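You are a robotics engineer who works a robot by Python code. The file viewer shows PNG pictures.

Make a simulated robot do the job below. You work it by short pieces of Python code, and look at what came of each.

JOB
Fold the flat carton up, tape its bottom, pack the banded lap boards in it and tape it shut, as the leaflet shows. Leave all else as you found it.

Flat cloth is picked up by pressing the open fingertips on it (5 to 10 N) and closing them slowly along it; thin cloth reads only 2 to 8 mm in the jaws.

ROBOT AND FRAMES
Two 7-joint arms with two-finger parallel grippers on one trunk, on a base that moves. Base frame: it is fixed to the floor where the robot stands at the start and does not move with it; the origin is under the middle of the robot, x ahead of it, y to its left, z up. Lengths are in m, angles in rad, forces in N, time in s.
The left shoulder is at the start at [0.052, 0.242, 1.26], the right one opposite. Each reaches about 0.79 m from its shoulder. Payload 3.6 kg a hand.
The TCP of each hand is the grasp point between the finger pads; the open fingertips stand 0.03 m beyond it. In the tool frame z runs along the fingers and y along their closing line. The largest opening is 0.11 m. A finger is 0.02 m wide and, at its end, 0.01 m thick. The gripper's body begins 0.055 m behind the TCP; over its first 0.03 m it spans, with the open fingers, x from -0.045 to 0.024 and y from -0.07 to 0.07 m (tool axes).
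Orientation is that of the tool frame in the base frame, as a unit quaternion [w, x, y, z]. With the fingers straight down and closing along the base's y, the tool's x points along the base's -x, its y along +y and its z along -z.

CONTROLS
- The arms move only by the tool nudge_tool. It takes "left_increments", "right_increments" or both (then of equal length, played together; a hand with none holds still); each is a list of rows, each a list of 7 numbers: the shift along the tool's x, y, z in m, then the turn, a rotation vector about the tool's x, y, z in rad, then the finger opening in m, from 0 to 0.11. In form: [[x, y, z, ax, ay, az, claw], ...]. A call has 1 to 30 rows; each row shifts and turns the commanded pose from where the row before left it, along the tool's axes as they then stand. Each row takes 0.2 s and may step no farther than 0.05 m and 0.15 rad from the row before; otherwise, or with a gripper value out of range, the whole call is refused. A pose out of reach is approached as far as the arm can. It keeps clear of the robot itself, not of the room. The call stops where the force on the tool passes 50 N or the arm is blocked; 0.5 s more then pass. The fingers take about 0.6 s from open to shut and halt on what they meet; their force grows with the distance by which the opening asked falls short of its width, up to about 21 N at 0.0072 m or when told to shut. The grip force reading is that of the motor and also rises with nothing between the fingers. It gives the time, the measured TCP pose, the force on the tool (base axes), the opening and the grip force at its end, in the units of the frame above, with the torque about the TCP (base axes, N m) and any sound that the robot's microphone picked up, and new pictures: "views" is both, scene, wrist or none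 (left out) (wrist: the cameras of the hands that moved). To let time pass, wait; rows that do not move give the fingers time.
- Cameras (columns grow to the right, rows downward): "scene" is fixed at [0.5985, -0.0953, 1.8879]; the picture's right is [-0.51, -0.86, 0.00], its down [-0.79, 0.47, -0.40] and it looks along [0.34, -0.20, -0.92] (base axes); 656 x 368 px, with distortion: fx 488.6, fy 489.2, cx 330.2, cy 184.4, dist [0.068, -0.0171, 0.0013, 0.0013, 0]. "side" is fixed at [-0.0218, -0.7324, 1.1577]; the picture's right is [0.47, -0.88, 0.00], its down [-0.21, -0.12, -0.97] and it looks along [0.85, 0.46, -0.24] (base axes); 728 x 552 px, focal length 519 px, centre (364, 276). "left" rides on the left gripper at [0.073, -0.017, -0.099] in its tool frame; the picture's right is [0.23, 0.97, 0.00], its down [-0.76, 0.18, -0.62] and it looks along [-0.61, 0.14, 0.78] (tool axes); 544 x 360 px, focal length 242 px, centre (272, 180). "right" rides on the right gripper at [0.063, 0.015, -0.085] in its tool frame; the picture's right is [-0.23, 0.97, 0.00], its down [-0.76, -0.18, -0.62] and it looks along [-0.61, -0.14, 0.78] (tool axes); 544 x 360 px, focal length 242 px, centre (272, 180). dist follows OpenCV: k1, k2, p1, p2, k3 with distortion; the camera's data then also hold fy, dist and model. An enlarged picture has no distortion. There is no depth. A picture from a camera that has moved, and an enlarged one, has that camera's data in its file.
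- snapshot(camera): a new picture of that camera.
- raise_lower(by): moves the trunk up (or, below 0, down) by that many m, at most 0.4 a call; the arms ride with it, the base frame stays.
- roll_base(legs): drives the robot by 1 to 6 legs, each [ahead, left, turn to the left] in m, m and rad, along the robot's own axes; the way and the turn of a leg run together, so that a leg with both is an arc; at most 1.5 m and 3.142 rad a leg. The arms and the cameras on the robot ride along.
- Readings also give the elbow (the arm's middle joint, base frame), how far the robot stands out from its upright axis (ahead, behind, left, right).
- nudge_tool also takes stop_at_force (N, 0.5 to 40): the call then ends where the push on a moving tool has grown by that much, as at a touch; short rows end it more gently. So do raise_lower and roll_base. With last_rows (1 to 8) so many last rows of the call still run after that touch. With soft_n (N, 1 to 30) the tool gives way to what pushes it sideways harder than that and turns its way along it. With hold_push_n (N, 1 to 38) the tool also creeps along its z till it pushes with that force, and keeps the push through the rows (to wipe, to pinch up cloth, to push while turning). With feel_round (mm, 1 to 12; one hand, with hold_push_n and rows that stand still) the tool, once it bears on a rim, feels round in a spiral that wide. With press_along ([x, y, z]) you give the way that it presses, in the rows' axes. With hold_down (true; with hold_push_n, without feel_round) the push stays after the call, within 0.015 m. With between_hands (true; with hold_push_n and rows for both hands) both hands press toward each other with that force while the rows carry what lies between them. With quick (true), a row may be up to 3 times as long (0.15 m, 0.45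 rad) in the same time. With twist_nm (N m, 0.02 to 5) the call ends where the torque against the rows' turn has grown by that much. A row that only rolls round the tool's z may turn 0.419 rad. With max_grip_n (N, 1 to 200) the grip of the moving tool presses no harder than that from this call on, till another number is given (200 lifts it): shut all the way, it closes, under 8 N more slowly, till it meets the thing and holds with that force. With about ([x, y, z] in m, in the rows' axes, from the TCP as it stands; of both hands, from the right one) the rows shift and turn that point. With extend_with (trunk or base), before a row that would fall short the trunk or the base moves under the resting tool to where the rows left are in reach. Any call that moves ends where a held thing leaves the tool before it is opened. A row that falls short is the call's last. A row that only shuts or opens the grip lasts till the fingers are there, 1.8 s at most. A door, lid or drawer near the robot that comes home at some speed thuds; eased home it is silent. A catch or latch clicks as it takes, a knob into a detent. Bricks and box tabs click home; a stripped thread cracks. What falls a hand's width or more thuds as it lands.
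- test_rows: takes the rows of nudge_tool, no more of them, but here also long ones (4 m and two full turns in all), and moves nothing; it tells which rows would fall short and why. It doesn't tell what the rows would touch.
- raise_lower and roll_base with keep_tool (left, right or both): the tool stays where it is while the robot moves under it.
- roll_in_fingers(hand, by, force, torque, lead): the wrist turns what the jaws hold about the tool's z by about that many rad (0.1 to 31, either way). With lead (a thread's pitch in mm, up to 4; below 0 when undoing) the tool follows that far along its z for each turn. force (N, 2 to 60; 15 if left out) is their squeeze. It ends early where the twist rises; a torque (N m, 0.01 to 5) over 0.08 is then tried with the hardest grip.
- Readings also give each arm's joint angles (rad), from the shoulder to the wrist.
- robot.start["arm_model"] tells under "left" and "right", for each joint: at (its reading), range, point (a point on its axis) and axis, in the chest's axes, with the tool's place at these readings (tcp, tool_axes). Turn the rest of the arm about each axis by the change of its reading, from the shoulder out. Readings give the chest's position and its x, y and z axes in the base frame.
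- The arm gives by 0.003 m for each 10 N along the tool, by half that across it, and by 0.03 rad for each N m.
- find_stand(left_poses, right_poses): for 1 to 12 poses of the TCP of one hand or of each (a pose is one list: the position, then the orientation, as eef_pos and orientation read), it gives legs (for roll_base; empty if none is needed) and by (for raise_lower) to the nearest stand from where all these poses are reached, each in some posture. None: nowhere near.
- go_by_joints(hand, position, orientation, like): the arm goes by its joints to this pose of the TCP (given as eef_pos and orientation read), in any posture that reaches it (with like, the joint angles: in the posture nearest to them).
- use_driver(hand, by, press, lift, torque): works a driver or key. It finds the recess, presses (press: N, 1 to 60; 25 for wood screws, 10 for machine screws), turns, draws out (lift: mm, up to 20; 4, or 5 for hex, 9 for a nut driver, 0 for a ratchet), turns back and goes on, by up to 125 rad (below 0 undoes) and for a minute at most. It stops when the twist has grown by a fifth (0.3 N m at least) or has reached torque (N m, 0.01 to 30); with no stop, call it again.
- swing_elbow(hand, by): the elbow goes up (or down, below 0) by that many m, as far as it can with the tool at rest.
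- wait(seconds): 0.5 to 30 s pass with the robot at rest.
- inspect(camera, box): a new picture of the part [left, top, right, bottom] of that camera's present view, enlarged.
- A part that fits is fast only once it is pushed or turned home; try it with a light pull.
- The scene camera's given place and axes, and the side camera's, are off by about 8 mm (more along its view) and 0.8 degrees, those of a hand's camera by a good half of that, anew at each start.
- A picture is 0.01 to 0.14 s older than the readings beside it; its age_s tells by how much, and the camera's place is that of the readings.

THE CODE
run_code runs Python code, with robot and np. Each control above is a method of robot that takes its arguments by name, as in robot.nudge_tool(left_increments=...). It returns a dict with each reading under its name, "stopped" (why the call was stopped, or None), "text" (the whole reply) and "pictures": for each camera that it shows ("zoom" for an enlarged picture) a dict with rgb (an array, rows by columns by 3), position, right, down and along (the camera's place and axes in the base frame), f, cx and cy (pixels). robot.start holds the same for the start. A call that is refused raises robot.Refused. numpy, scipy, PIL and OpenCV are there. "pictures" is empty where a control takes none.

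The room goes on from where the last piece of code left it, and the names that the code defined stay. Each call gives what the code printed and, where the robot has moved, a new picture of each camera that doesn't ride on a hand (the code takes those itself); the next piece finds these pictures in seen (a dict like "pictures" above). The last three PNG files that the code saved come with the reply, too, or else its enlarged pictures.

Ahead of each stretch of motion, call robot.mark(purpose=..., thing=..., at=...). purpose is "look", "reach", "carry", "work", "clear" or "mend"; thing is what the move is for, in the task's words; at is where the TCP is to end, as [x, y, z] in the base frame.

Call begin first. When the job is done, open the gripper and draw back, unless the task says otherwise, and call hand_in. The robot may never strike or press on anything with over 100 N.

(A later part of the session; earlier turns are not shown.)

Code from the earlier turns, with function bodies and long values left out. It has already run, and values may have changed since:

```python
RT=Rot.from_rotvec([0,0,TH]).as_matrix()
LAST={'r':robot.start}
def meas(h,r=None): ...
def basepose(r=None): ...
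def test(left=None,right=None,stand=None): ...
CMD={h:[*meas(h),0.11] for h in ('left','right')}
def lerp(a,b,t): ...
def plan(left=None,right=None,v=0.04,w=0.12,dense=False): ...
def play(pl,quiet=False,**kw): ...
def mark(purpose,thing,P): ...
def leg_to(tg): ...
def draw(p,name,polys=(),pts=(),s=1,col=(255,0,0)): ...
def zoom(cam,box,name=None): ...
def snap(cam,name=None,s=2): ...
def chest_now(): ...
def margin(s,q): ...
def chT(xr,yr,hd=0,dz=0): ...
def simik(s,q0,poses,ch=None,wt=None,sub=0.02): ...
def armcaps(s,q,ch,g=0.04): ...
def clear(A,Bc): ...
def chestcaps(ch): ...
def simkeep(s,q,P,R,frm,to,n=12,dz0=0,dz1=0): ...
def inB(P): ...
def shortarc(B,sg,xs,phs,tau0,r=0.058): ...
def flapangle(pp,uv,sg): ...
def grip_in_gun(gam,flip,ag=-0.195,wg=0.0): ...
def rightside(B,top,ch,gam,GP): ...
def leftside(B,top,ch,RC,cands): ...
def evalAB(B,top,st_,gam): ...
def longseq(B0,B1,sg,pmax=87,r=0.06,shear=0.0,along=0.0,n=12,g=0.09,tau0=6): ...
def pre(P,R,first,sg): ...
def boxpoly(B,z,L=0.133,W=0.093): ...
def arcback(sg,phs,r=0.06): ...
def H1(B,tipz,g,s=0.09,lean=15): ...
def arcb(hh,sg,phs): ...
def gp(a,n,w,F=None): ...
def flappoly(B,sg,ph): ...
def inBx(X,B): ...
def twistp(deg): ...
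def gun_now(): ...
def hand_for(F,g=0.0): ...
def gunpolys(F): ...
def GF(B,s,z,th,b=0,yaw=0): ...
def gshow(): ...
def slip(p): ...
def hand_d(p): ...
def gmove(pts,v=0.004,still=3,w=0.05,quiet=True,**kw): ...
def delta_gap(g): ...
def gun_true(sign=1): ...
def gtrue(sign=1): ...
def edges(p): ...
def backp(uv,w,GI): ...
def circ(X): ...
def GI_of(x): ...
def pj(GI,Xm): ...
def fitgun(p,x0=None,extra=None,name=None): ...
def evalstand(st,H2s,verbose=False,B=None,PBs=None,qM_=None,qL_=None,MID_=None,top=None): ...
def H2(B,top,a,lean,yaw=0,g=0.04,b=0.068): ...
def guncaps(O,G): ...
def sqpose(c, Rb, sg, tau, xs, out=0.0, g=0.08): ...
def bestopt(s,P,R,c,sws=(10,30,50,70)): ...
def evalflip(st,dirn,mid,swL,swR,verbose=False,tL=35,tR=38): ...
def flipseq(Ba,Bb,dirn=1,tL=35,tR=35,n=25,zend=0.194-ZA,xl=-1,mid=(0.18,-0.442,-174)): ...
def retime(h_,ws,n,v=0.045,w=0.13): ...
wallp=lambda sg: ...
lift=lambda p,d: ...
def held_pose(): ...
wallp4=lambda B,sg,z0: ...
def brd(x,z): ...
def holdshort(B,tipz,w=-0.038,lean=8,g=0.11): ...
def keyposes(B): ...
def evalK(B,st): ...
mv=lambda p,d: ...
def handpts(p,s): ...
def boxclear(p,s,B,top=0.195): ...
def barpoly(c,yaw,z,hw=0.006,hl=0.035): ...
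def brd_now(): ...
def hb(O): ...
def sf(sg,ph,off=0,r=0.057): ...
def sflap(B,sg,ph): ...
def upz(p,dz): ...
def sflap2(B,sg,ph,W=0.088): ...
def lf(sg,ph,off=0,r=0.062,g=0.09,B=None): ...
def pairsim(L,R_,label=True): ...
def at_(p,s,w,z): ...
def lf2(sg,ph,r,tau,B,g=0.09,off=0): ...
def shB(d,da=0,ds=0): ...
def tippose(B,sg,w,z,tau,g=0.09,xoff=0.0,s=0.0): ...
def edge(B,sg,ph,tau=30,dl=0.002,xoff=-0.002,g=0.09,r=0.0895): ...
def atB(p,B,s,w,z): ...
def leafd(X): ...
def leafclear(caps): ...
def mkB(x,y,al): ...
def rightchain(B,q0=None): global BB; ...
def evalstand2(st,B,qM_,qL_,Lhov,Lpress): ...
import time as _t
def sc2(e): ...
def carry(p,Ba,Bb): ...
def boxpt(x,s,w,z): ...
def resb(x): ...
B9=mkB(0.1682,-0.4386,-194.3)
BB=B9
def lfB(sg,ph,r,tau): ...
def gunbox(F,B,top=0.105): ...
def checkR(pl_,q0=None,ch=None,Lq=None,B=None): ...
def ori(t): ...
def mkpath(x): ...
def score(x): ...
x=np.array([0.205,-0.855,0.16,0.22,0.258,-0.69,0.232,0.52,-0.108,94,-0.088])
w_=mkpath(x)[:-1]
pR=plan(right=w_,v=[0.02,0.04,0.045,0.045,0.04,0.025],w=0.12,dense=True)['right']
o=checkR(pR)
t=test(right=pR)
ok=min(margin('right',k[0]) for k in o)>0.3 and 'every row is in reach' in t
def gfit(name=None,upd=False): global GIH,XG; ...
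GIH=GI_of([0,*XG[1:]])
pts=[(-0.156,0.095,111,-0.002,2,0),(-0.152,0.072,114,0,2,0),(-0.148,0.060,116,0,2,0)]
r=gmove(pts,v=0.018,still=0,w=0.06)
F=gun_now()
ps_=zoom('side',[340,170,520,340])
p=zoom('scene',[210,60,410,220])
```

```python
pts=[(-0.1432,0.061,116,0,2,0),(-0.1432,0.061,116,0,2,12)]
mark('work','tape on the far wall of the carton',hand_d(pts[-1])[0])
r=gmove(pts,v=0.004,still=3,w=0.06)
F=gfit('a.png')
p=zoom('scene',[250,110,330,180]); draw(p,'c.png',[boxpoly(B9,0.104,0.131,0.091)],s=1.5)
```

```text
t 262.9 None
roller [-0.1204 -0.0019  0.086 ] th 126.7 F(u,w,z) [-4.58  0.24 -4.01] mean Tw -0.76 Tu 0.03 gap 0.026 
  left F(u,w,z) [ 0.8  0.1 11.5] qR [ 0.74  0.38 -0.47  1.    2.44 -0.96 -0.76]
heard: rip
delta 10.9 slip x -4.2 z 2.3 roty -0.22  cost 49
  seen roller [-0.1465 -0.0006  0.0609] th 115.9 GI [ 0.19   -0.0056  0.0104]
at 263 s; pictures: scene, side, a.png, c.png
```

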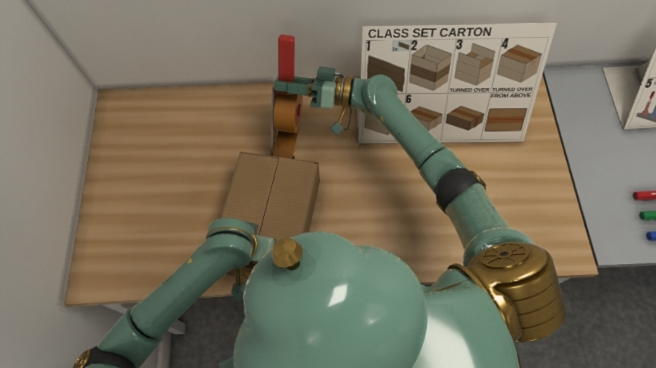

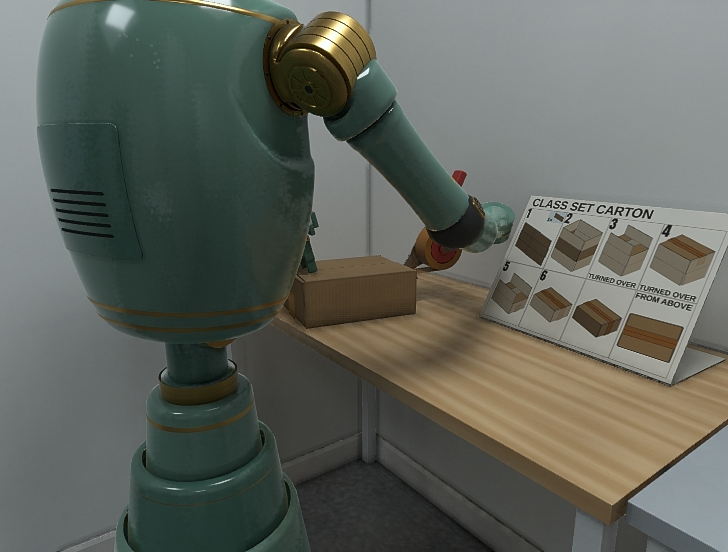

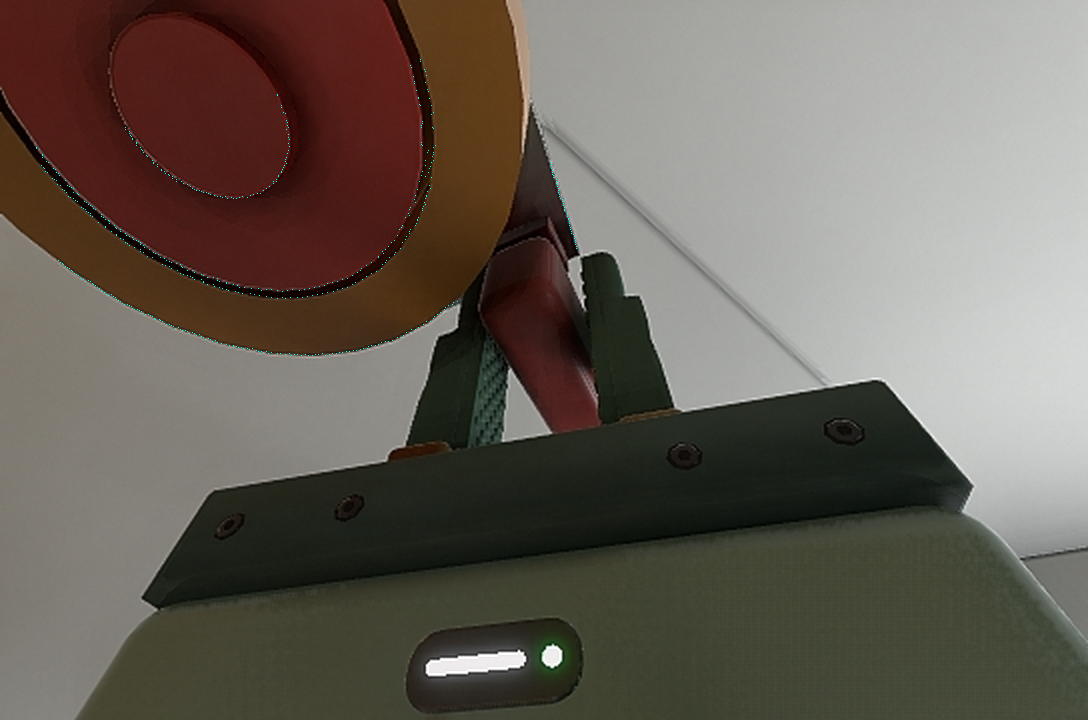

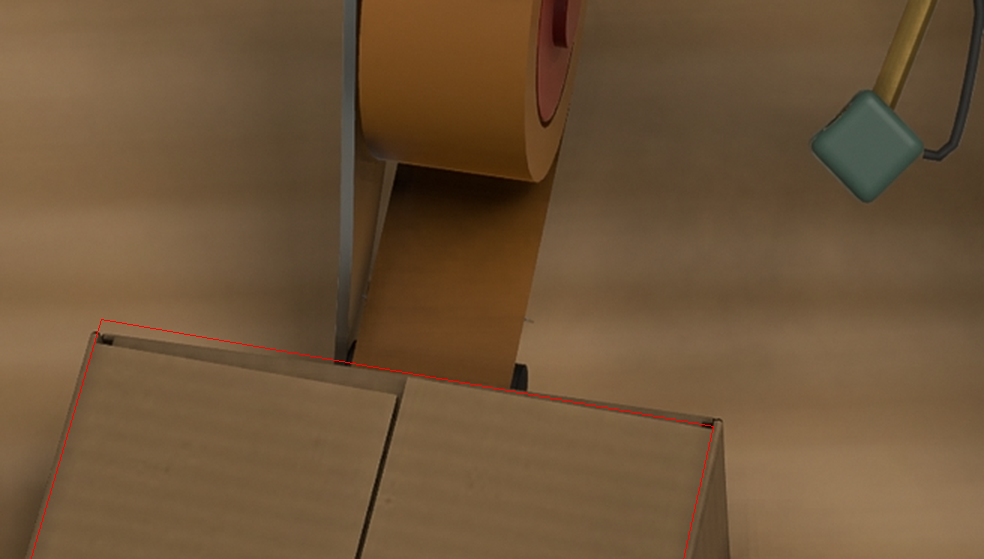

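```python
pts=[(-0.1432,0.072,116.5,0,2,13.5),(-0.1432,0.101,117.5,0,2,15)]
mark('work','tape on the far wall of the carton',hand_d(pts[-1])[0])
r=gmove(pts,v=0.004,still=2,w=0.06)
F=gfit('a.png')
ps_=zoom('side',[370,210,470,310]); draw(ps_,'b.png',gunpolys(F)[:2]+[boxpoly(B9,0.104,0.131,0.091)],s=1.5)
p=zoom('scene',[250,110,330,180]); draw(p,'c.png',[boxpoly(B9,0.104,0.131,0.091)],s=1.5)
```

```text
t 265.4 None
roller [-0.1116 -0.0005  0.1389] th 132.0 F(u,w,z) [-3.69  0.44 -2.5 ] mean Tw -0.32 Tu 0.05 gap 0.0274 
  left F(u,w,z) [ 0.5  0.4 11.2] qR [ 0.77  0.44 -0.51  1.1   2.4  -0.89 -0.56]
heard: rip, rip
delta 13.8 slip x -3.5 z 2.7 roty -0.18  cost 53
  seen roller [-0.1426  0.0011  0.1048] th 118.2 GI [ 0.1902 -0.0156  0.0106]
at 265 s; pictures: scene, side, a.png, b.png, c.png
```

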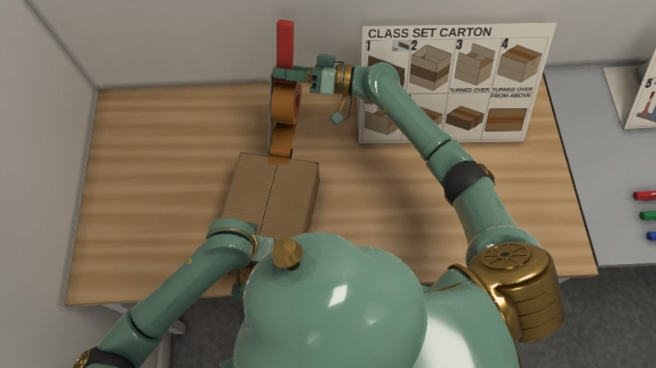

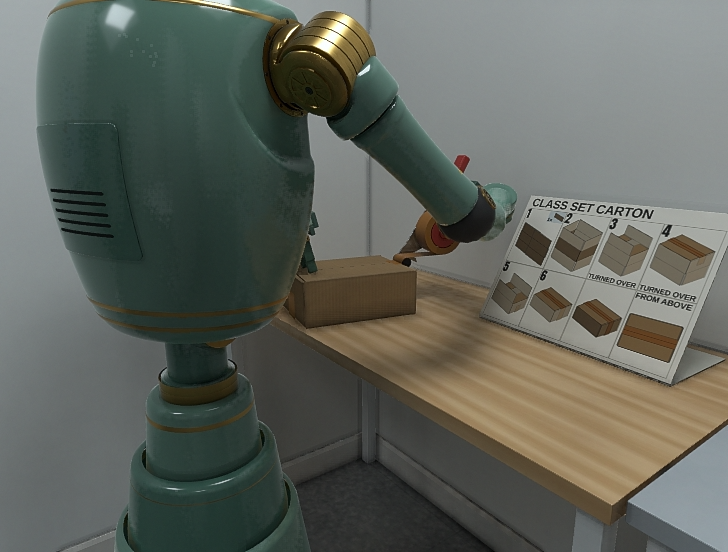

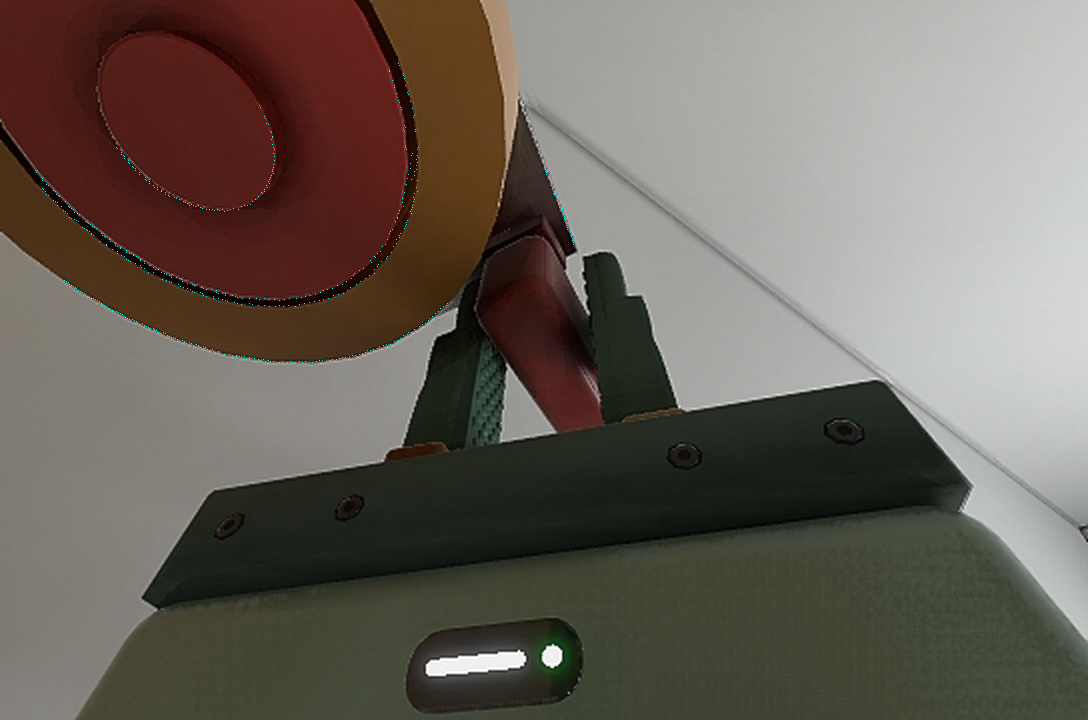

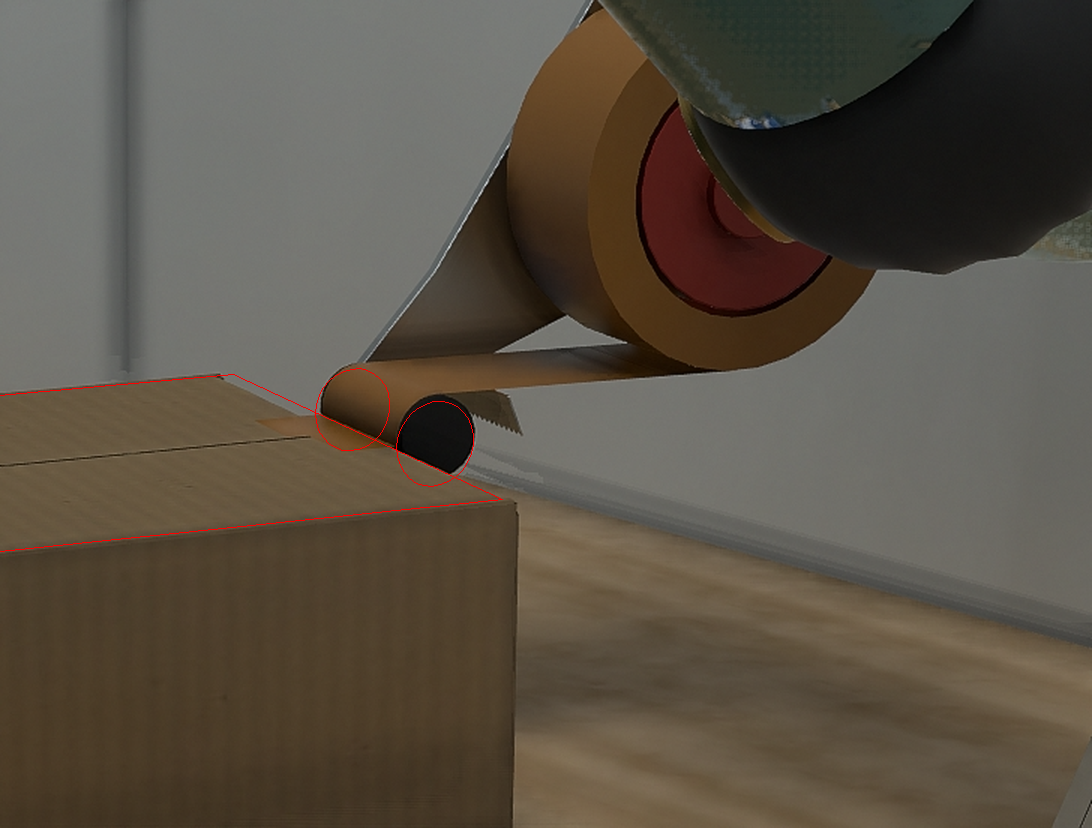

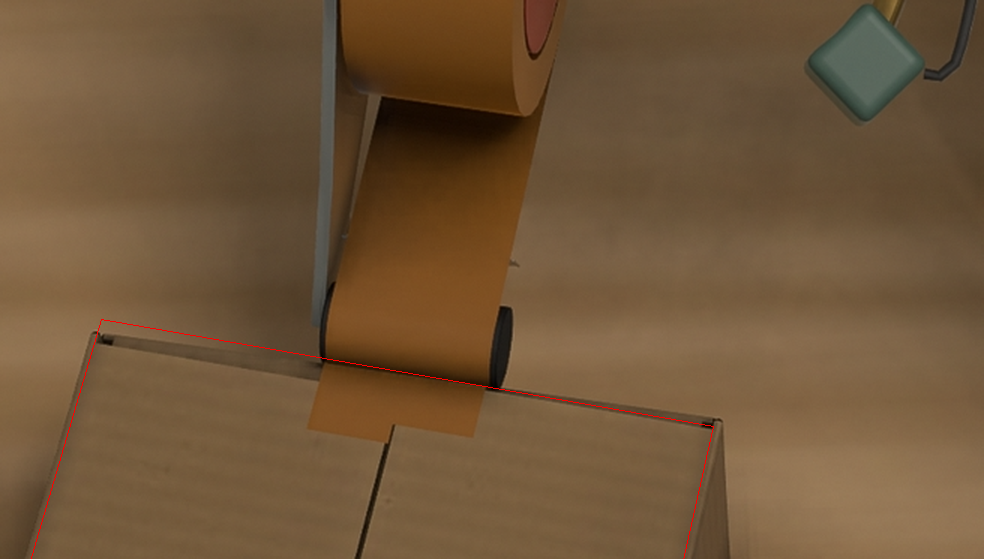

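```python
pts=[(-0.1445,0.103,113,0,2,8),(-0.1445,0.107,106,0,1.5,0)]
mark('work','tape over the far edge of the carton',hand_d(pts[-1])[0])
r=gmove(pts,v=0.008,still=1,w=0.07)
F=gfit('a.png',upd=True); gshow()
ps_=zoom('side',[370,210,470,310]); draw(ps_,'b.png',gunpolys(F)[:2]+[boxpoly(B9,0.104,0.131,0.091)],s=1.5)
```

```text
t 267.3 None
roller [-0.1452  0.0003  0.1084] th 106.2 F(u,w,z) [-0.27 -0.16 -4.2 ]  Tw 0.00 Tu 0.01 gap 0.0221 
  left F(u,w,z) [-0.7 -0.2 11.1] qR [ 0.7   0.48 -0.5   1.36  2.22 -0.77 -0.83]
delta 0.2 slip x -3.5 z 2.1 roty 0.04  cost 44
  seen roller [-0.1448 -0.0001  0.105 ] th 106.0 GI [0.1886 0.0297 0.0093]
roller [-0.1443 -0.0001  0.1053] th 106.2 F(u,w,z) [-0.27 -0.16 -4.2 ]  Tw 0.00 Tu 0.01 gap 0.0221
at 267 s; pictures: scene, side, a.png, b.png
```

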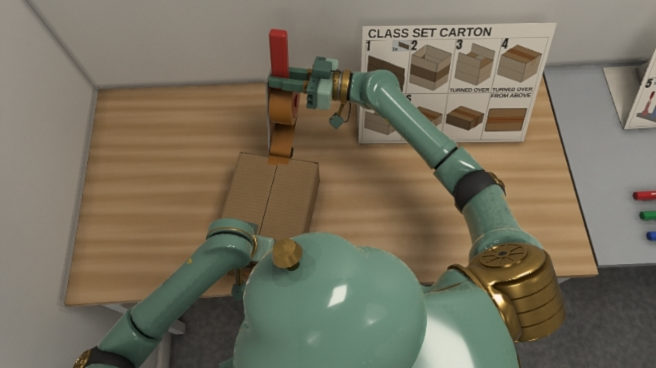

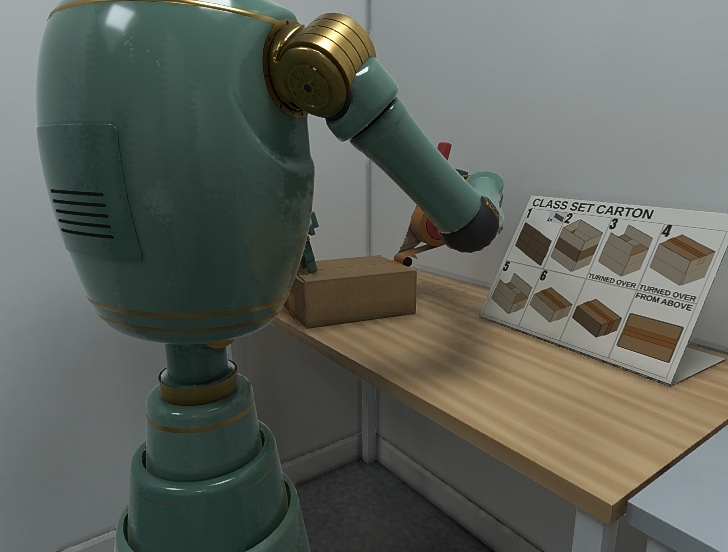

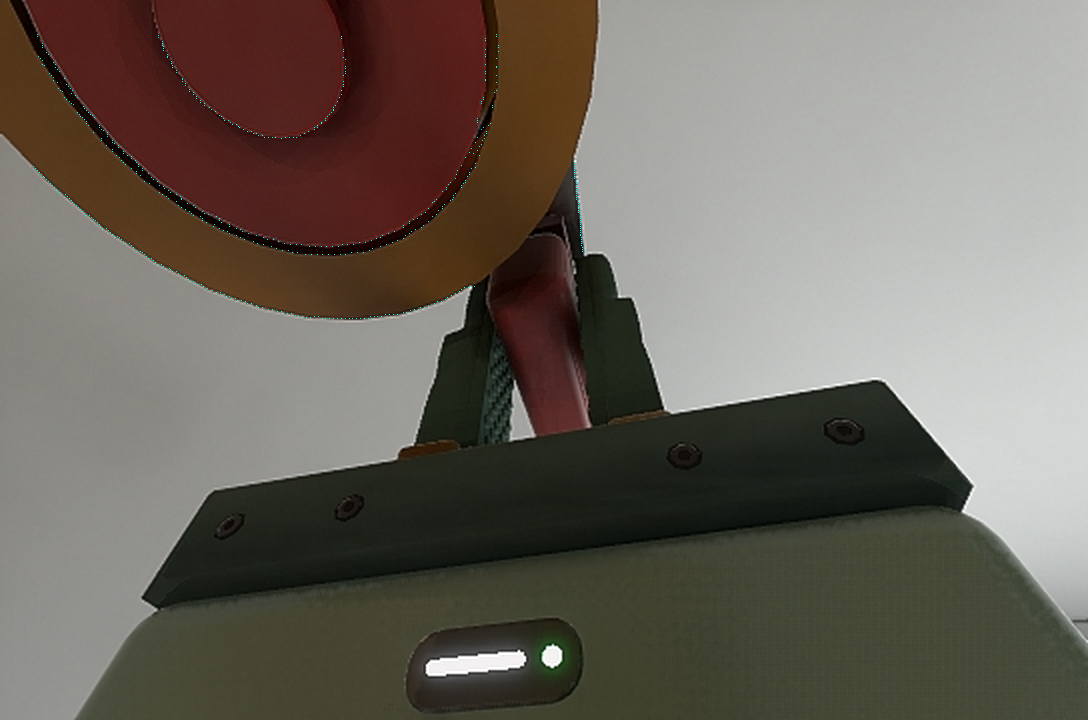

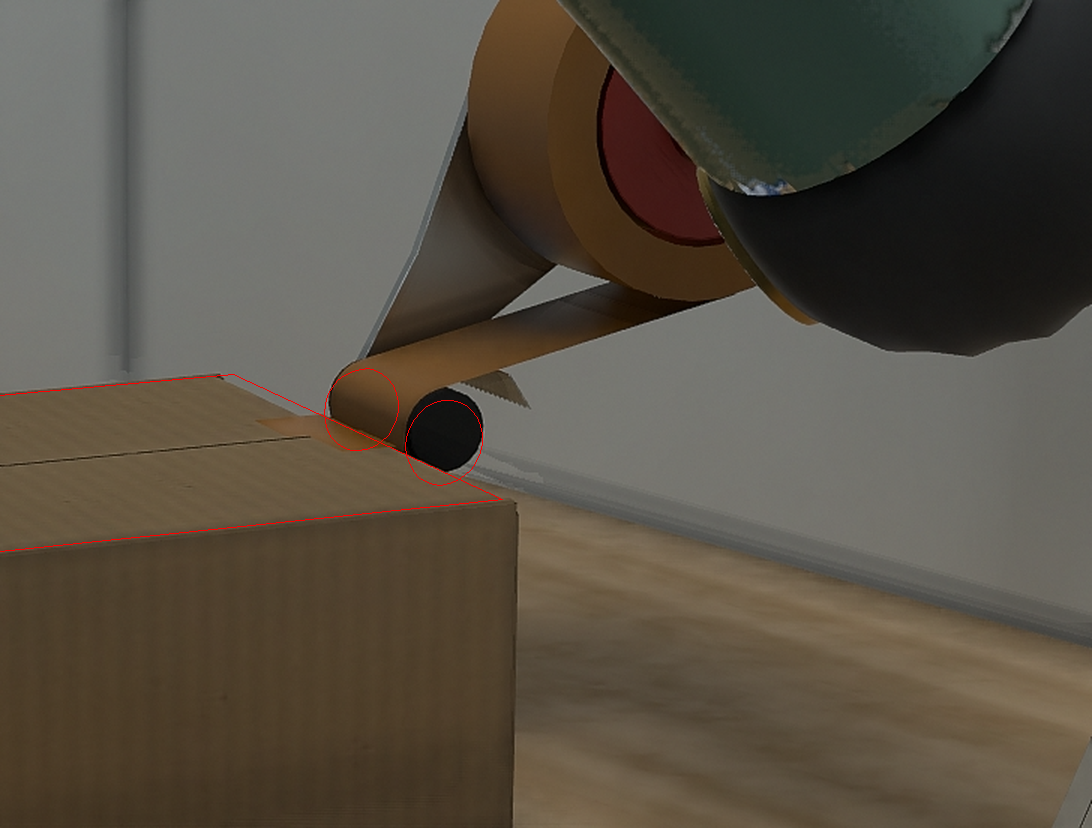

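```python
pts=[(-0.1445,0.111,100,0,1,0),(-0.139,0.1175,92,0,0.5,0),(-0.129,0.118,85,0,0,0),(-0.123,0.1115,83,0,0,0)]
mark('work','tape along the top seam of the carton',hand_d(pts[-1])[0])
r=gmove(pts,v=0.012,still=2,w=0.07)
ps_=zoom('side',[350,200,450,300]); draw(ps_,'b.png',gunpolys(gun_now())[:2]+[boxpoly(B9,0.104,0.131,0.091)],s=1.5)
p=zoom('scene',[240,120,340,200]); draw(p,'c.png',[boxpoly(B9,0.104,0.131,0.091)],s=1.5)
```

```text
t 269.6 None
roller [-0.1234  0.0016  0.1161] th 83.3 F(u,w,z) [-0.22  0.08 -1.45] mean Tw 0.13 Tu 0.02 gap 0.0221 
  left F(u,w,z) [-0.3  0.9 11. ] qR [ 0.58  0.61 -0.65  1.81  1.7  -0.4  -0.81]
at 270 s; pictures: scene, side, b.png, c.png
```

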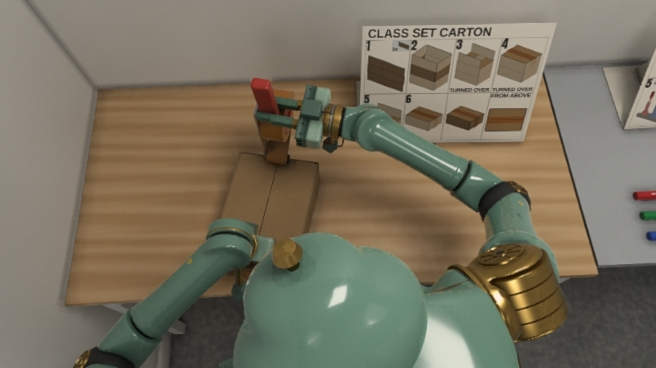

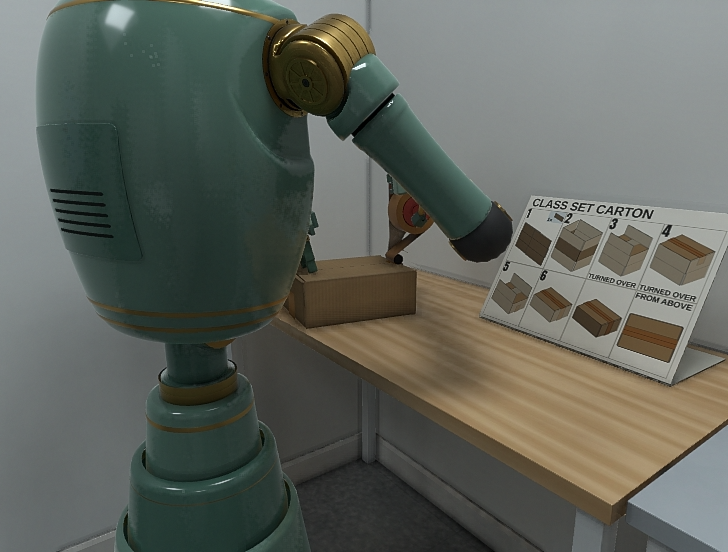

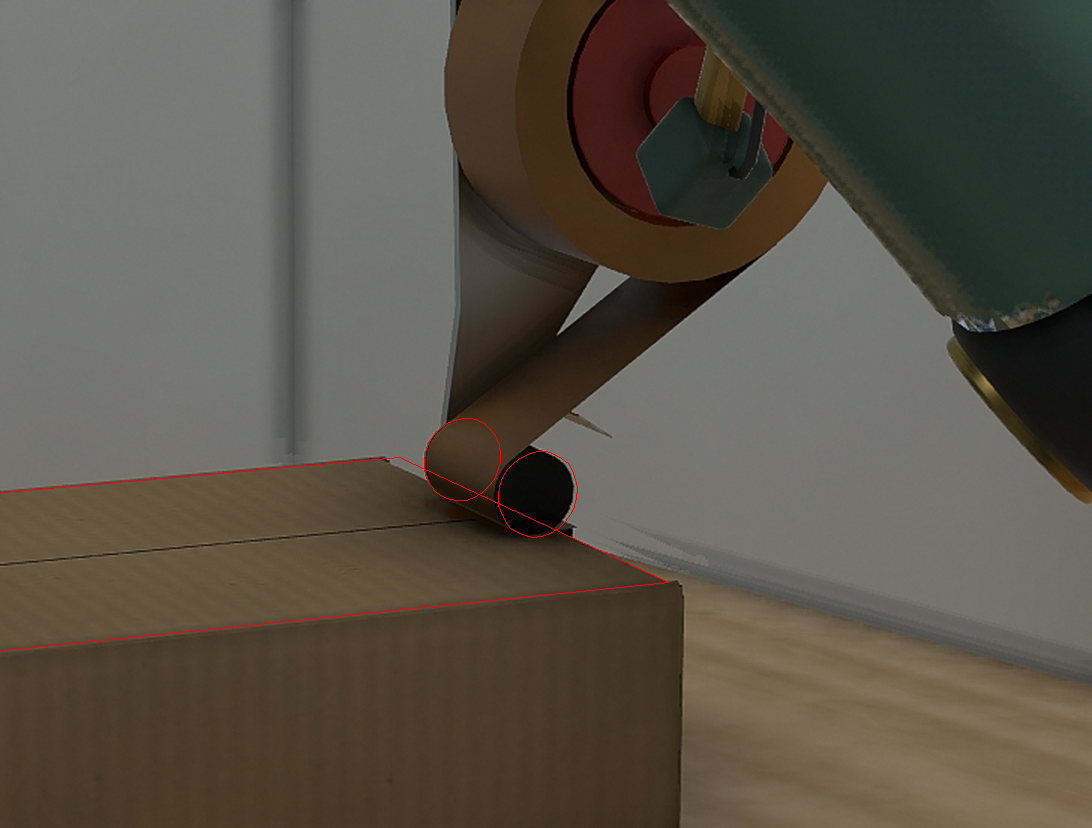

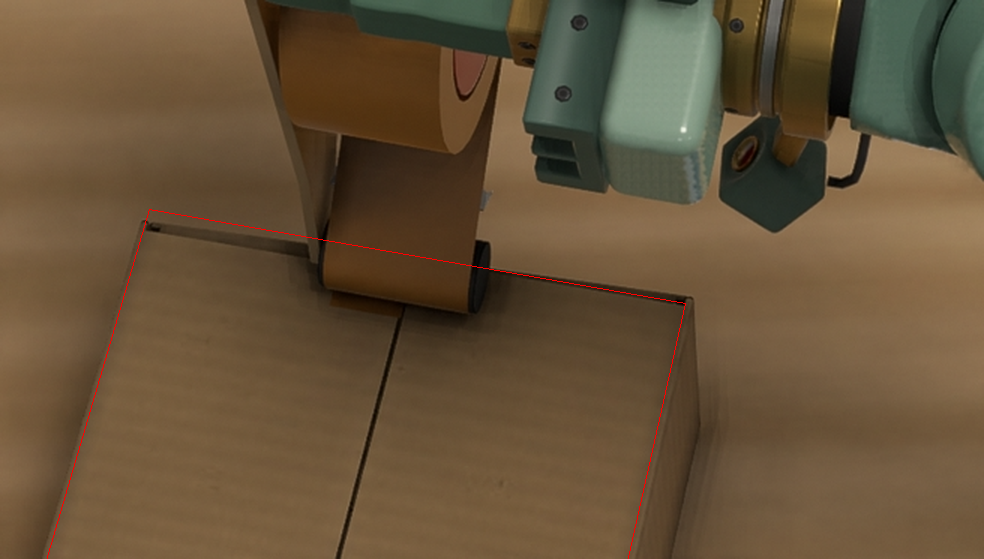

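```python
pts=[(-0.121,0.1085,83,-0.001,0,0),(-0.085,0.109,84,-0.001,0,0)]
mark('work','tape along the top seam of the carton',hand_d(pts[-1])[0])
gm=plan(right=[hand_d(p_) for p_ in pts],v=[0.002,0.007],w=0.05)['right']
r=play({'right':gm+[gm[-1]]*2},quiet=True); gshow(); print([l for l in r['text'].split('\n') if 'heard' in l], RT.T@r['left_force'])
ps_=zoom('side',[350,200,450,300]); draw(ps_,'b.png',gunpolys(gun_now())[:2],s=1.5)
```

```text
roller [-0.0881  0.0007  0.1154] th 83.7 F(u,w,z) [-1.46 -0.07  6.98] mean Tw -0.05 Tu 0.03 gap 0.0221 
['heard: rip'] [ 1.0739  0.0822 10.4   ]
at 272 s; pictures: scene, side, b.png
```

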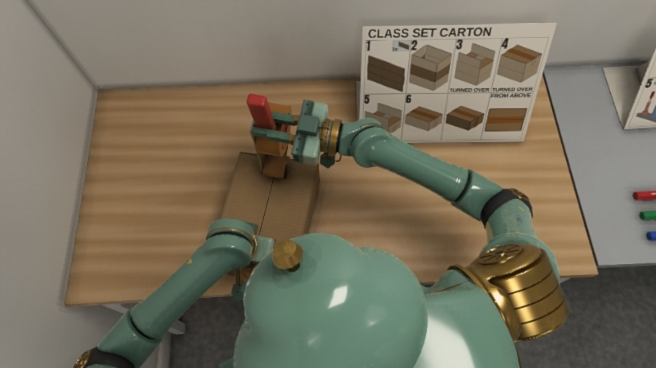

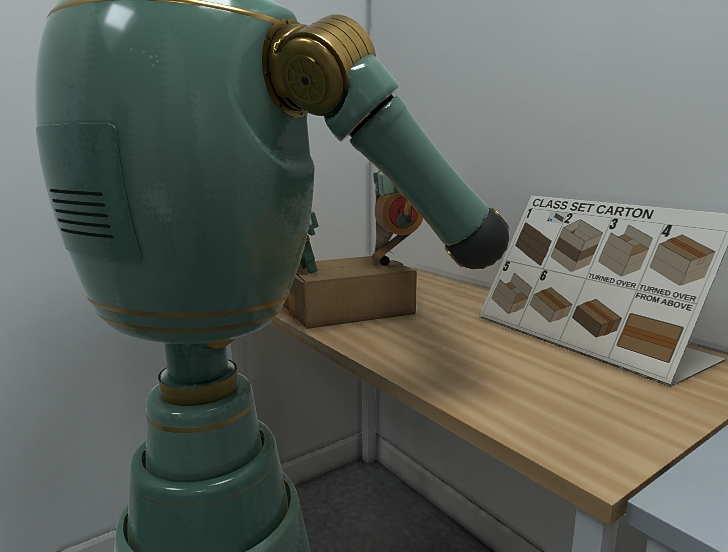

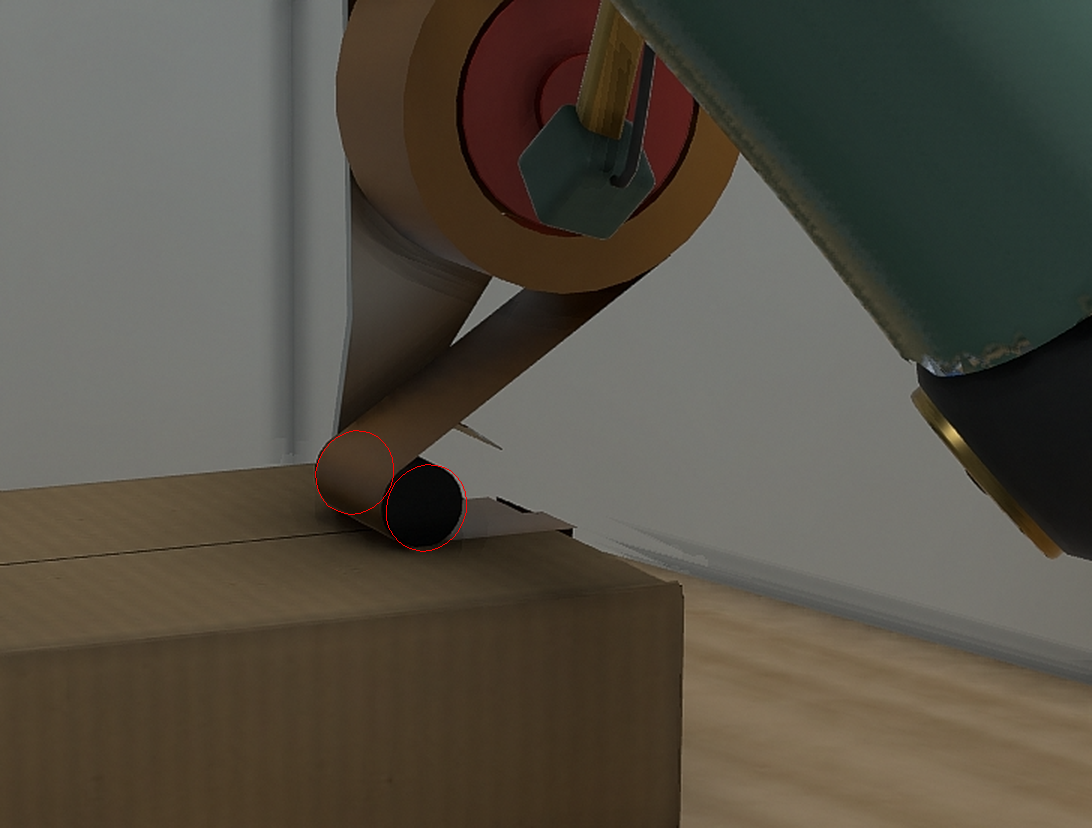

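```python
pts=[(-0.07,0.1098,85,-0.001,0,0),(0.003,0.1098,88,-0.001,0,0)]
mark('work','tape along the top seam of the carton',hand_d(pts[-1])[0])
r=gmove(pts,v=0.009,still=2,w=0.05)
F=gfit(upd=False)
ps_=zoom('side',[290,190,440,300]); draw(ps_,'b.png',gunpolys(gun_now())[:2],s=1.5)
p=zoom('scene',[200,120,360,260]); draw(p,'c.png',[boxpoly(B9,0.104,0.131,0.091)],s=1.5)
pl_=snap('left'); draw(pl_,'a.png',[boxpoly(B9,0.104,0.131,0.091)],s=2)
```

```text
t 273.8 None
roller [ 0.0003 -0.0012  0.1145] th 88.3 F(u,w,z) [-0.66 -0.05  3.55] mean Tw 0.14 Tu 0.08 gap 0.0221 
  left F(u,w,z) [-1.5  0.6 10.6] qR [ 0.31  0.43 -0.56  2.12  1.03 -0.55 -0.21]
heard: rip, rip
delta 0.0 slip x -3.4 z 2.1 roty 0.06  cost 46
  seen roller [ 0.0002 -0.0013  0.1144] th 88.2 GI [0.1886 0.0302 0.0093]
at 274 s; pictures: scene, side, b.png, c.png, a.png
```

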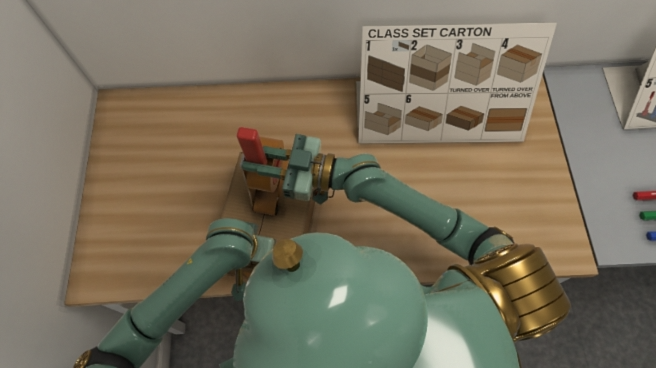

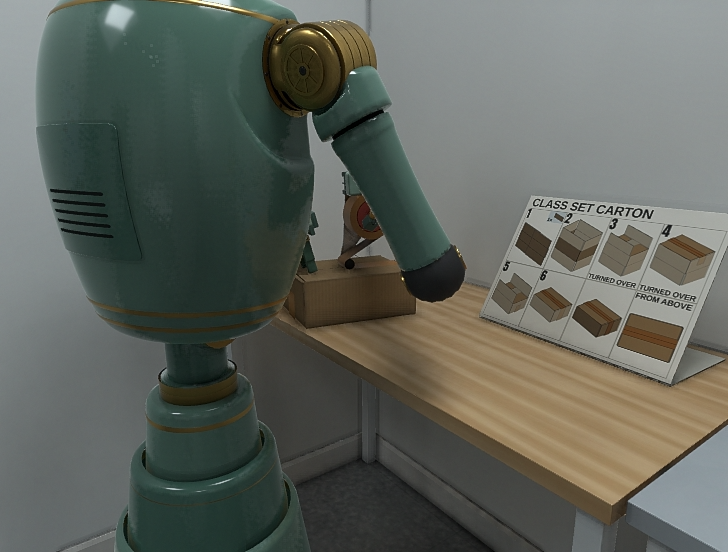

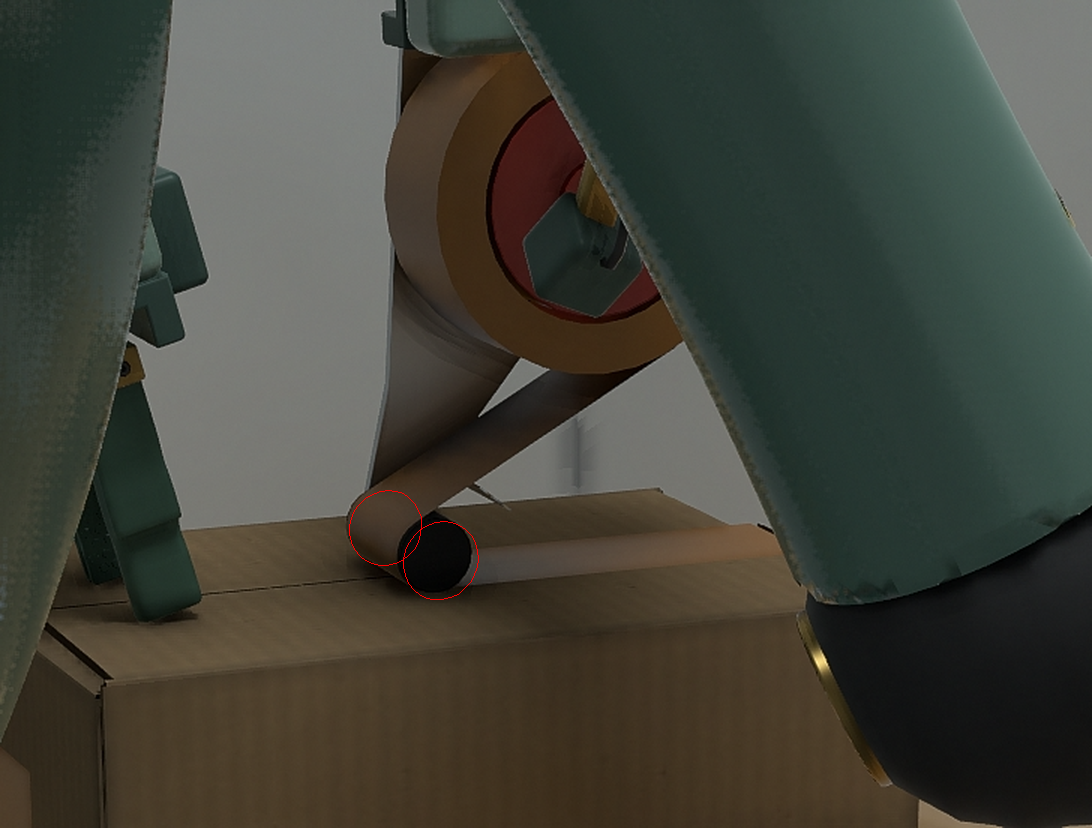

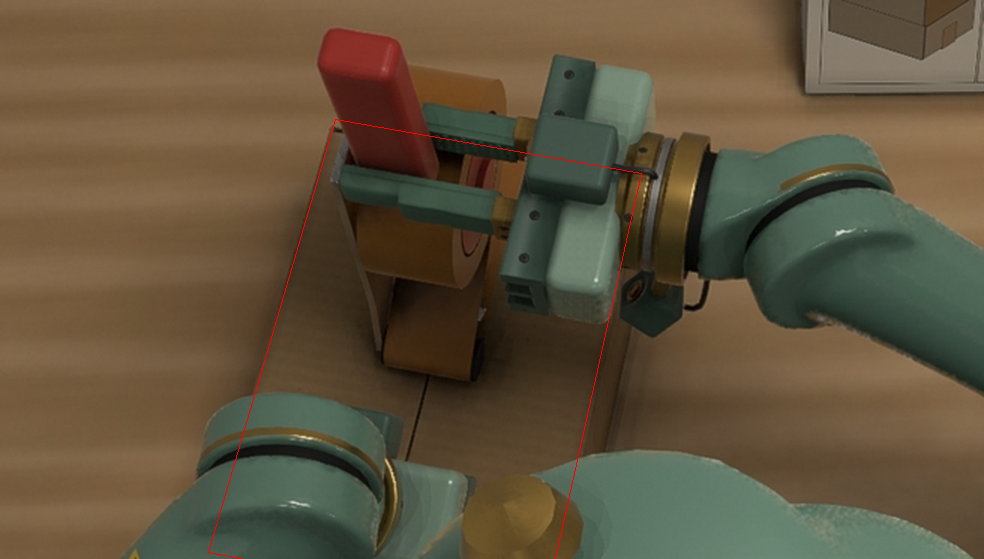

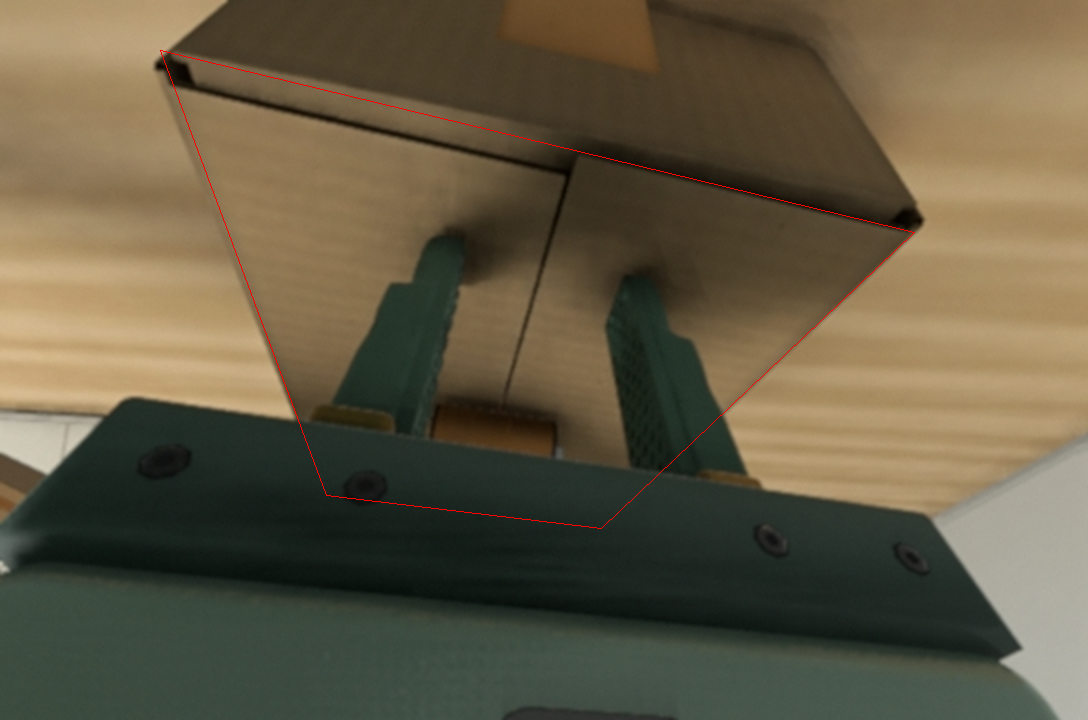

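```python
MID=(0.002,0.122,88,0,0,0)
PB=[(0.08,0.11,76,0,0,0),(0.122,0.11,64,0,0,0),(0.142,0.114,28,0,1,0),(0.145,0.096,3,0,2,0),(0.143,0.055,3,0,2,0),(0.144,0.05,28,0,2,0),(0.146,0.046,51,0,2,0),(0.175,0.055,52,0,0,0)]
c=chest_now(); qM_=simik('right',LAST['r']['right_joint angles'],[hand_d(MID)])[-1][0]
t0=_t.time(); RS=[]
for (a_,lean,yaw) in [(0.055,47,16),(0.055,40,25)]:
    Lpress=H2(B9,0.101,a_,lean,yaw,0.05,0.064); Lhov=upz(Lpress[:3],0.022)
    ol=simik('left',LAST['r']['left_joint angles'],[upz(tuple(CMD['left']),0.03),Lhov],c); print(np.round(ol[-1][0],2),np.round(ol[-1][1],2))
    for sx in (-0.43,-0.45,-0.47):
        for sy in (-0.46,-0.49,-0.52):
            for hd in (2,9,16):
                st=(sx,sy,hd,0); RS.append((evalstand2(st,B9,qM_,ol[-1][0],Lhov,Lpress),st,(a_,lean,yaw)))
RS.sort(key=lambda a:-sc2(a[0]))
for a in RS[:10]: print('   ',round(sc2(a[0]),3),a)
print(_t.time()-t0)
```

```text
[ 0.75  0.51 -0.78  1.48  2.13 -1.76  2.36] [-0.16 -0.16  0.27]
[ 0.69  0.53 -0.74  1.65  1.91 -1.71  2.59] [-0.18 -0.16  0.26]
    0.047 ((0.015, 0.35, 0.36, 0.037, 'wr-chest', 0.015, 'f1-plate', 0.069), (-0.43, -0.46, 9, 0), (0.055, 47, 16))
    0.047 ((0.009, 0.35, 0.4, 0.037, 'wr-chest', 0.009, 'f1-plate', 0.064), (-0.43, -0.46, 9, 0), (0.055, 40, 25))
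    0.046 ((0.015, 0.47, 0.42, 0.036, 'wr-chest', 0.015, 'f1-plate', 0.083), (-0.45, -0.52, 2, 0), (0.055, 47, 16))
    0.046 ((0.009, 0.47, 0.42, 0.036, 'wr-chest', 0.009, 'f1-plate', 0.079), (-0.45, -0.52, 2, 0), (0.055, 40, 25))
    0.045 ((0.009, 0.5, 0.43, 0.035, 'wr-chest', 0.009, 'f1-plate', 0.087), (-0.45, -0.52, 9, 0), (0.055, 40, 25))
    0.042 ((0.009, 0.28, 0.33, 0.037, 'wr-chest', 0.009, 'f1-plate', 0.078), (-0.43, -0.46, 16, 0), (0.055, 40, 25))
    0.036 ((0.015, 0.48, 0.64, 0.026, 'wr-chest', 0.015, 'f1-plate', 0.064), (-0.43, -0.49, 2, 0), (0.055, 47, 16))
    0.036 ((0.009, 0.48, 0.4, 0.026, 'wr-chest', 0.009, 'f1-plate', 0.06), (-0.43, -0.49, 2, 0), (0.055, 40, 25))
    0.036 ((0.009, 0.33, 0.33, 0.026, 'wr-chest', 0.009, 'f1-plate', 0.085), (-0.43, -0.49, 16, 0), (0.055, 40, 25))
    0.035 ((0.015, 0.4, 0.34, 0.025, 'wr-chest', 0.015, 'f1-plate', 0.079), (-0.43, -0.49, 9, 0), (0.055, 47, 16))
8.613384246826172
at 274 s; pictures: none, as the robot has not moved
```

```python
STN=(-0.44,-0.49,6,0)
Lpress=H2(B9,0.101,0.055,47,16,0.05,0.064)[:3]; Lhov=upz(Lpress,0.022)
L0=tuple(CMD['left'])
wL=[upz(L0,0.018),(B9.P(0.093,0.03,0.162),*lerp(L0,Lhov,0.3)[1:]),(B9.P(0.078,0.068,0.162),*lerp(L0,Lhov,0.7)[1:]),Lhov]
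pL=plan(left=wL,v=0.02,w=0.135,dense=True)['left']
pL=[(q[0],q[1],0.046 if i<3 else 0.05) for i,q in enumerate(pL)]
oL=simik('left',LAST['r']['left_joint angles'],pL)
RC_=armcaps('right',np.array(LAST['r']['right_joint angles']),c,0.022)+guncaps(*gun_now())
for q,o_ in zip(pL,oL):
    A=armcaps('left',o_[0],c,q[2]); print(inBx(q[0],B9),np.round(o_[0],2),'m %.2f'%margin('left',o_[0]),np.round(o_[1],2),'cl %.3f %s'%clear(A,RC_),'box %.3f'%boxclear(q,'left',B9,0.105))
print(evalstand2(STN,B9,qM_,oL[-1][0],Lhov,Lpress))
c2=chT(*STN); oR=simkeep('right',qM_,*hand_d(MID)[:2],basepose(),STN[:3],6)
o2=simik('right',oR[-1][0],[hand_d(p_) for p_ in PB],c2)
for o_ in o2: print(np.round(o_[0],2),'elb',np.round(o_[1],3),'wr',np.round(o_[2],3))
print(leg_to(STN[:3]))
```

```text
[0.0977 0.0003 0.1507] [ 0.73  0.42 -1.1   2.11  1.39 -2.15  1.41] m 0.41 [-0.15 -0.19  0.25] cl 0.051 wr-body box 0.014
[0.0967 0.0066 0.1531] [ 0.75  0.43 -1.07  2.07  1.48 -2.16  1.5 ] m 0.44 [-0.15 -0.19  0.26] cl 0.054 wr-f1 box 0.015
[0.0957 0.0128 0.1554] [ 0.77  0.43 -1.05  2.04  1.57 -2.16  1.59] m 0.47 [-0.14 -0.18  0.26] cl 0.049 wr-f1 box 0.016
[0.0947 0.019  0.1578] [ 0.79  0.44 -1.03  2.    1.64 -2.15  1.67] m 0.51 [-0.14 -0.18  0.27] cl 0.046 wr-f1 box 0.017
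[0.0938 0.0252 0.1602] [ 0.8   0.45 -1.01  1.96  1.71 -2.14  1.74] m 0.55 [-0.14 -0.17  0.27] cl 0.046 wr-f1 box 0.019
[0.0924 0.0314 0.162 ] [ 0.81  0.46 -0.98  1.92  1.77 -2.12  1.81] m 0.59 [-0.14 -0.17  0.27] cl 0.043 body-plate box 0.019
[0.0901 0.0373 0.162 ] [ 0.82  0.47 -0.96  1.88  1.83 -2.09  1.86] m 0.64 [-0.14 -0.17  0.28] cl 0.035 body-plate box 0.018
[0.0878 0.0432 0.162 ] [ 0.83  0.48 -0.95  1.83  1.87 -2.07  1.91] m 0.68 [-0.14 -0.17  0.28] cl 0.030 body-plate box 0.017
[0.0854 0.0492 0.162 ] [ 0.83  0.48 -0.93  1.78  1.92 -2.04  1.96] m 0.73 [-0.14 -0.16  0.28] cl 0.029 body-plate box 0.017
[0.0831 0.0551 0.162 ] [ 0.83  0.49 -0.91  1.74  1.96 -2.01  2.01] m 0.77 [-0.14 -0.16  0.28] cl 0.031 body-plate box 0.017
[0.0808 0.061  0.162 ] [ 0.83  0.5  -0.89  1.7   2.   -1.98  2.06] m 0.82 [-0.14 -0.16  0.28] cl 0.037 body-plate box 0.018
[0.0784 0.0669 0.162 ] [ 0.82  0.51 -0.87  1.65  2.04 -1.95  2.11] m 0.82 [-0.15 -0.16  0.28] cl 0.039 f2-plate box 0.019
[0.0751 0.0709 0.1601] [ 0.81  0.51 -0.86  1.61  2.06 -1.91  2.16] m 0.80 [-0.15 -0.16  0.28] cl 0.037 f2-plate box 0.018
[0.0716 0.0744 0.1578] [ 0.8   0.51 -0.84  1.57  2.09 -1.88  2.21] m 0.78 [-0.15 -0.16  0.28] cl 0.036 f2-plate box 0.018
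[0.0681 0.078  0.1554] [ 0.79  0.51 -0.83  1.54  2.1  -1.84  2.26] m 0.75 [-0.15 -0.16  0.28] cl 0.037 f2-plate box 0.018
[0.0646 0.0815 0.1531] [ 0.78  0.52 -0.81  1.51  2.12 -1.79  2.31] m 0.70 [-0.16 -0.16  0.27] cl 0.038 f2-plate box 0.018
[0.061  0.0851 0.1508] [ 0.76  0.52 -0.79  1.48  2.13 -1.75  2.36] m 0.64 [-0.16 -0.16  0.27] cl 0.041 f2-plate box 0.018
(0.015, 0.46, 0.38, 0.034, 'wr-chest', 0.015, 'f1-plate', 0.075)
[ 0.66  0.4  -0.74  1.68  1.92 -0.62 -1.11] elb [-0.175 -0.81   0.245] wr [ 0.024 -0.608  0.3  ]
[ 0.53  0.44 -0.83  1.94  1.51 -0.46 -1.04] elb [-0.208 -0.824  0.228] wr [-0.054 -0.588  0.292]
[ 0.28  0.43 -1.    2.05  1.1  -0.28 -1.62] elb [-0.28  -0.826  0.197] wr [-0.164 -0.563  0.228]
[ 0.45  0.48 -1.42  1.8   0.84  0.23 -2.04] elb [-0.244 -0.833  0.212] wr [-0.197 -0.558  0.135]
[ 0.52  0.44 -1.55  1.63  0.75  0.42 -2.  ] elb [-0.229 -0.819  0.214] wr [-0.195 -0.558  0.094]
[ 0.6   0.53 -1.46  1.85  1.09  0.23 -1.72] elb [-0.209 -0.842  0.235] wr [-0.163 -0.565  0.164]
[ 0.84  0.59 -1.54  1.89  1.29  0.24 -1.3 ] elb [-0.159 -0.853  0.281] wr [-0.11  -0.577  0.211]
[ 0.76  0.57 -1.5   1.99  1.86  0.25 -1.93] elb [-0.173 -0.85   0.266] wr [-0.141 -0.566  0.221]
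[-0.16241303959306652, 0.15977114604382606, -0.2782074430524557]
at 274 s; pictures: none, as the robot has not moved
```

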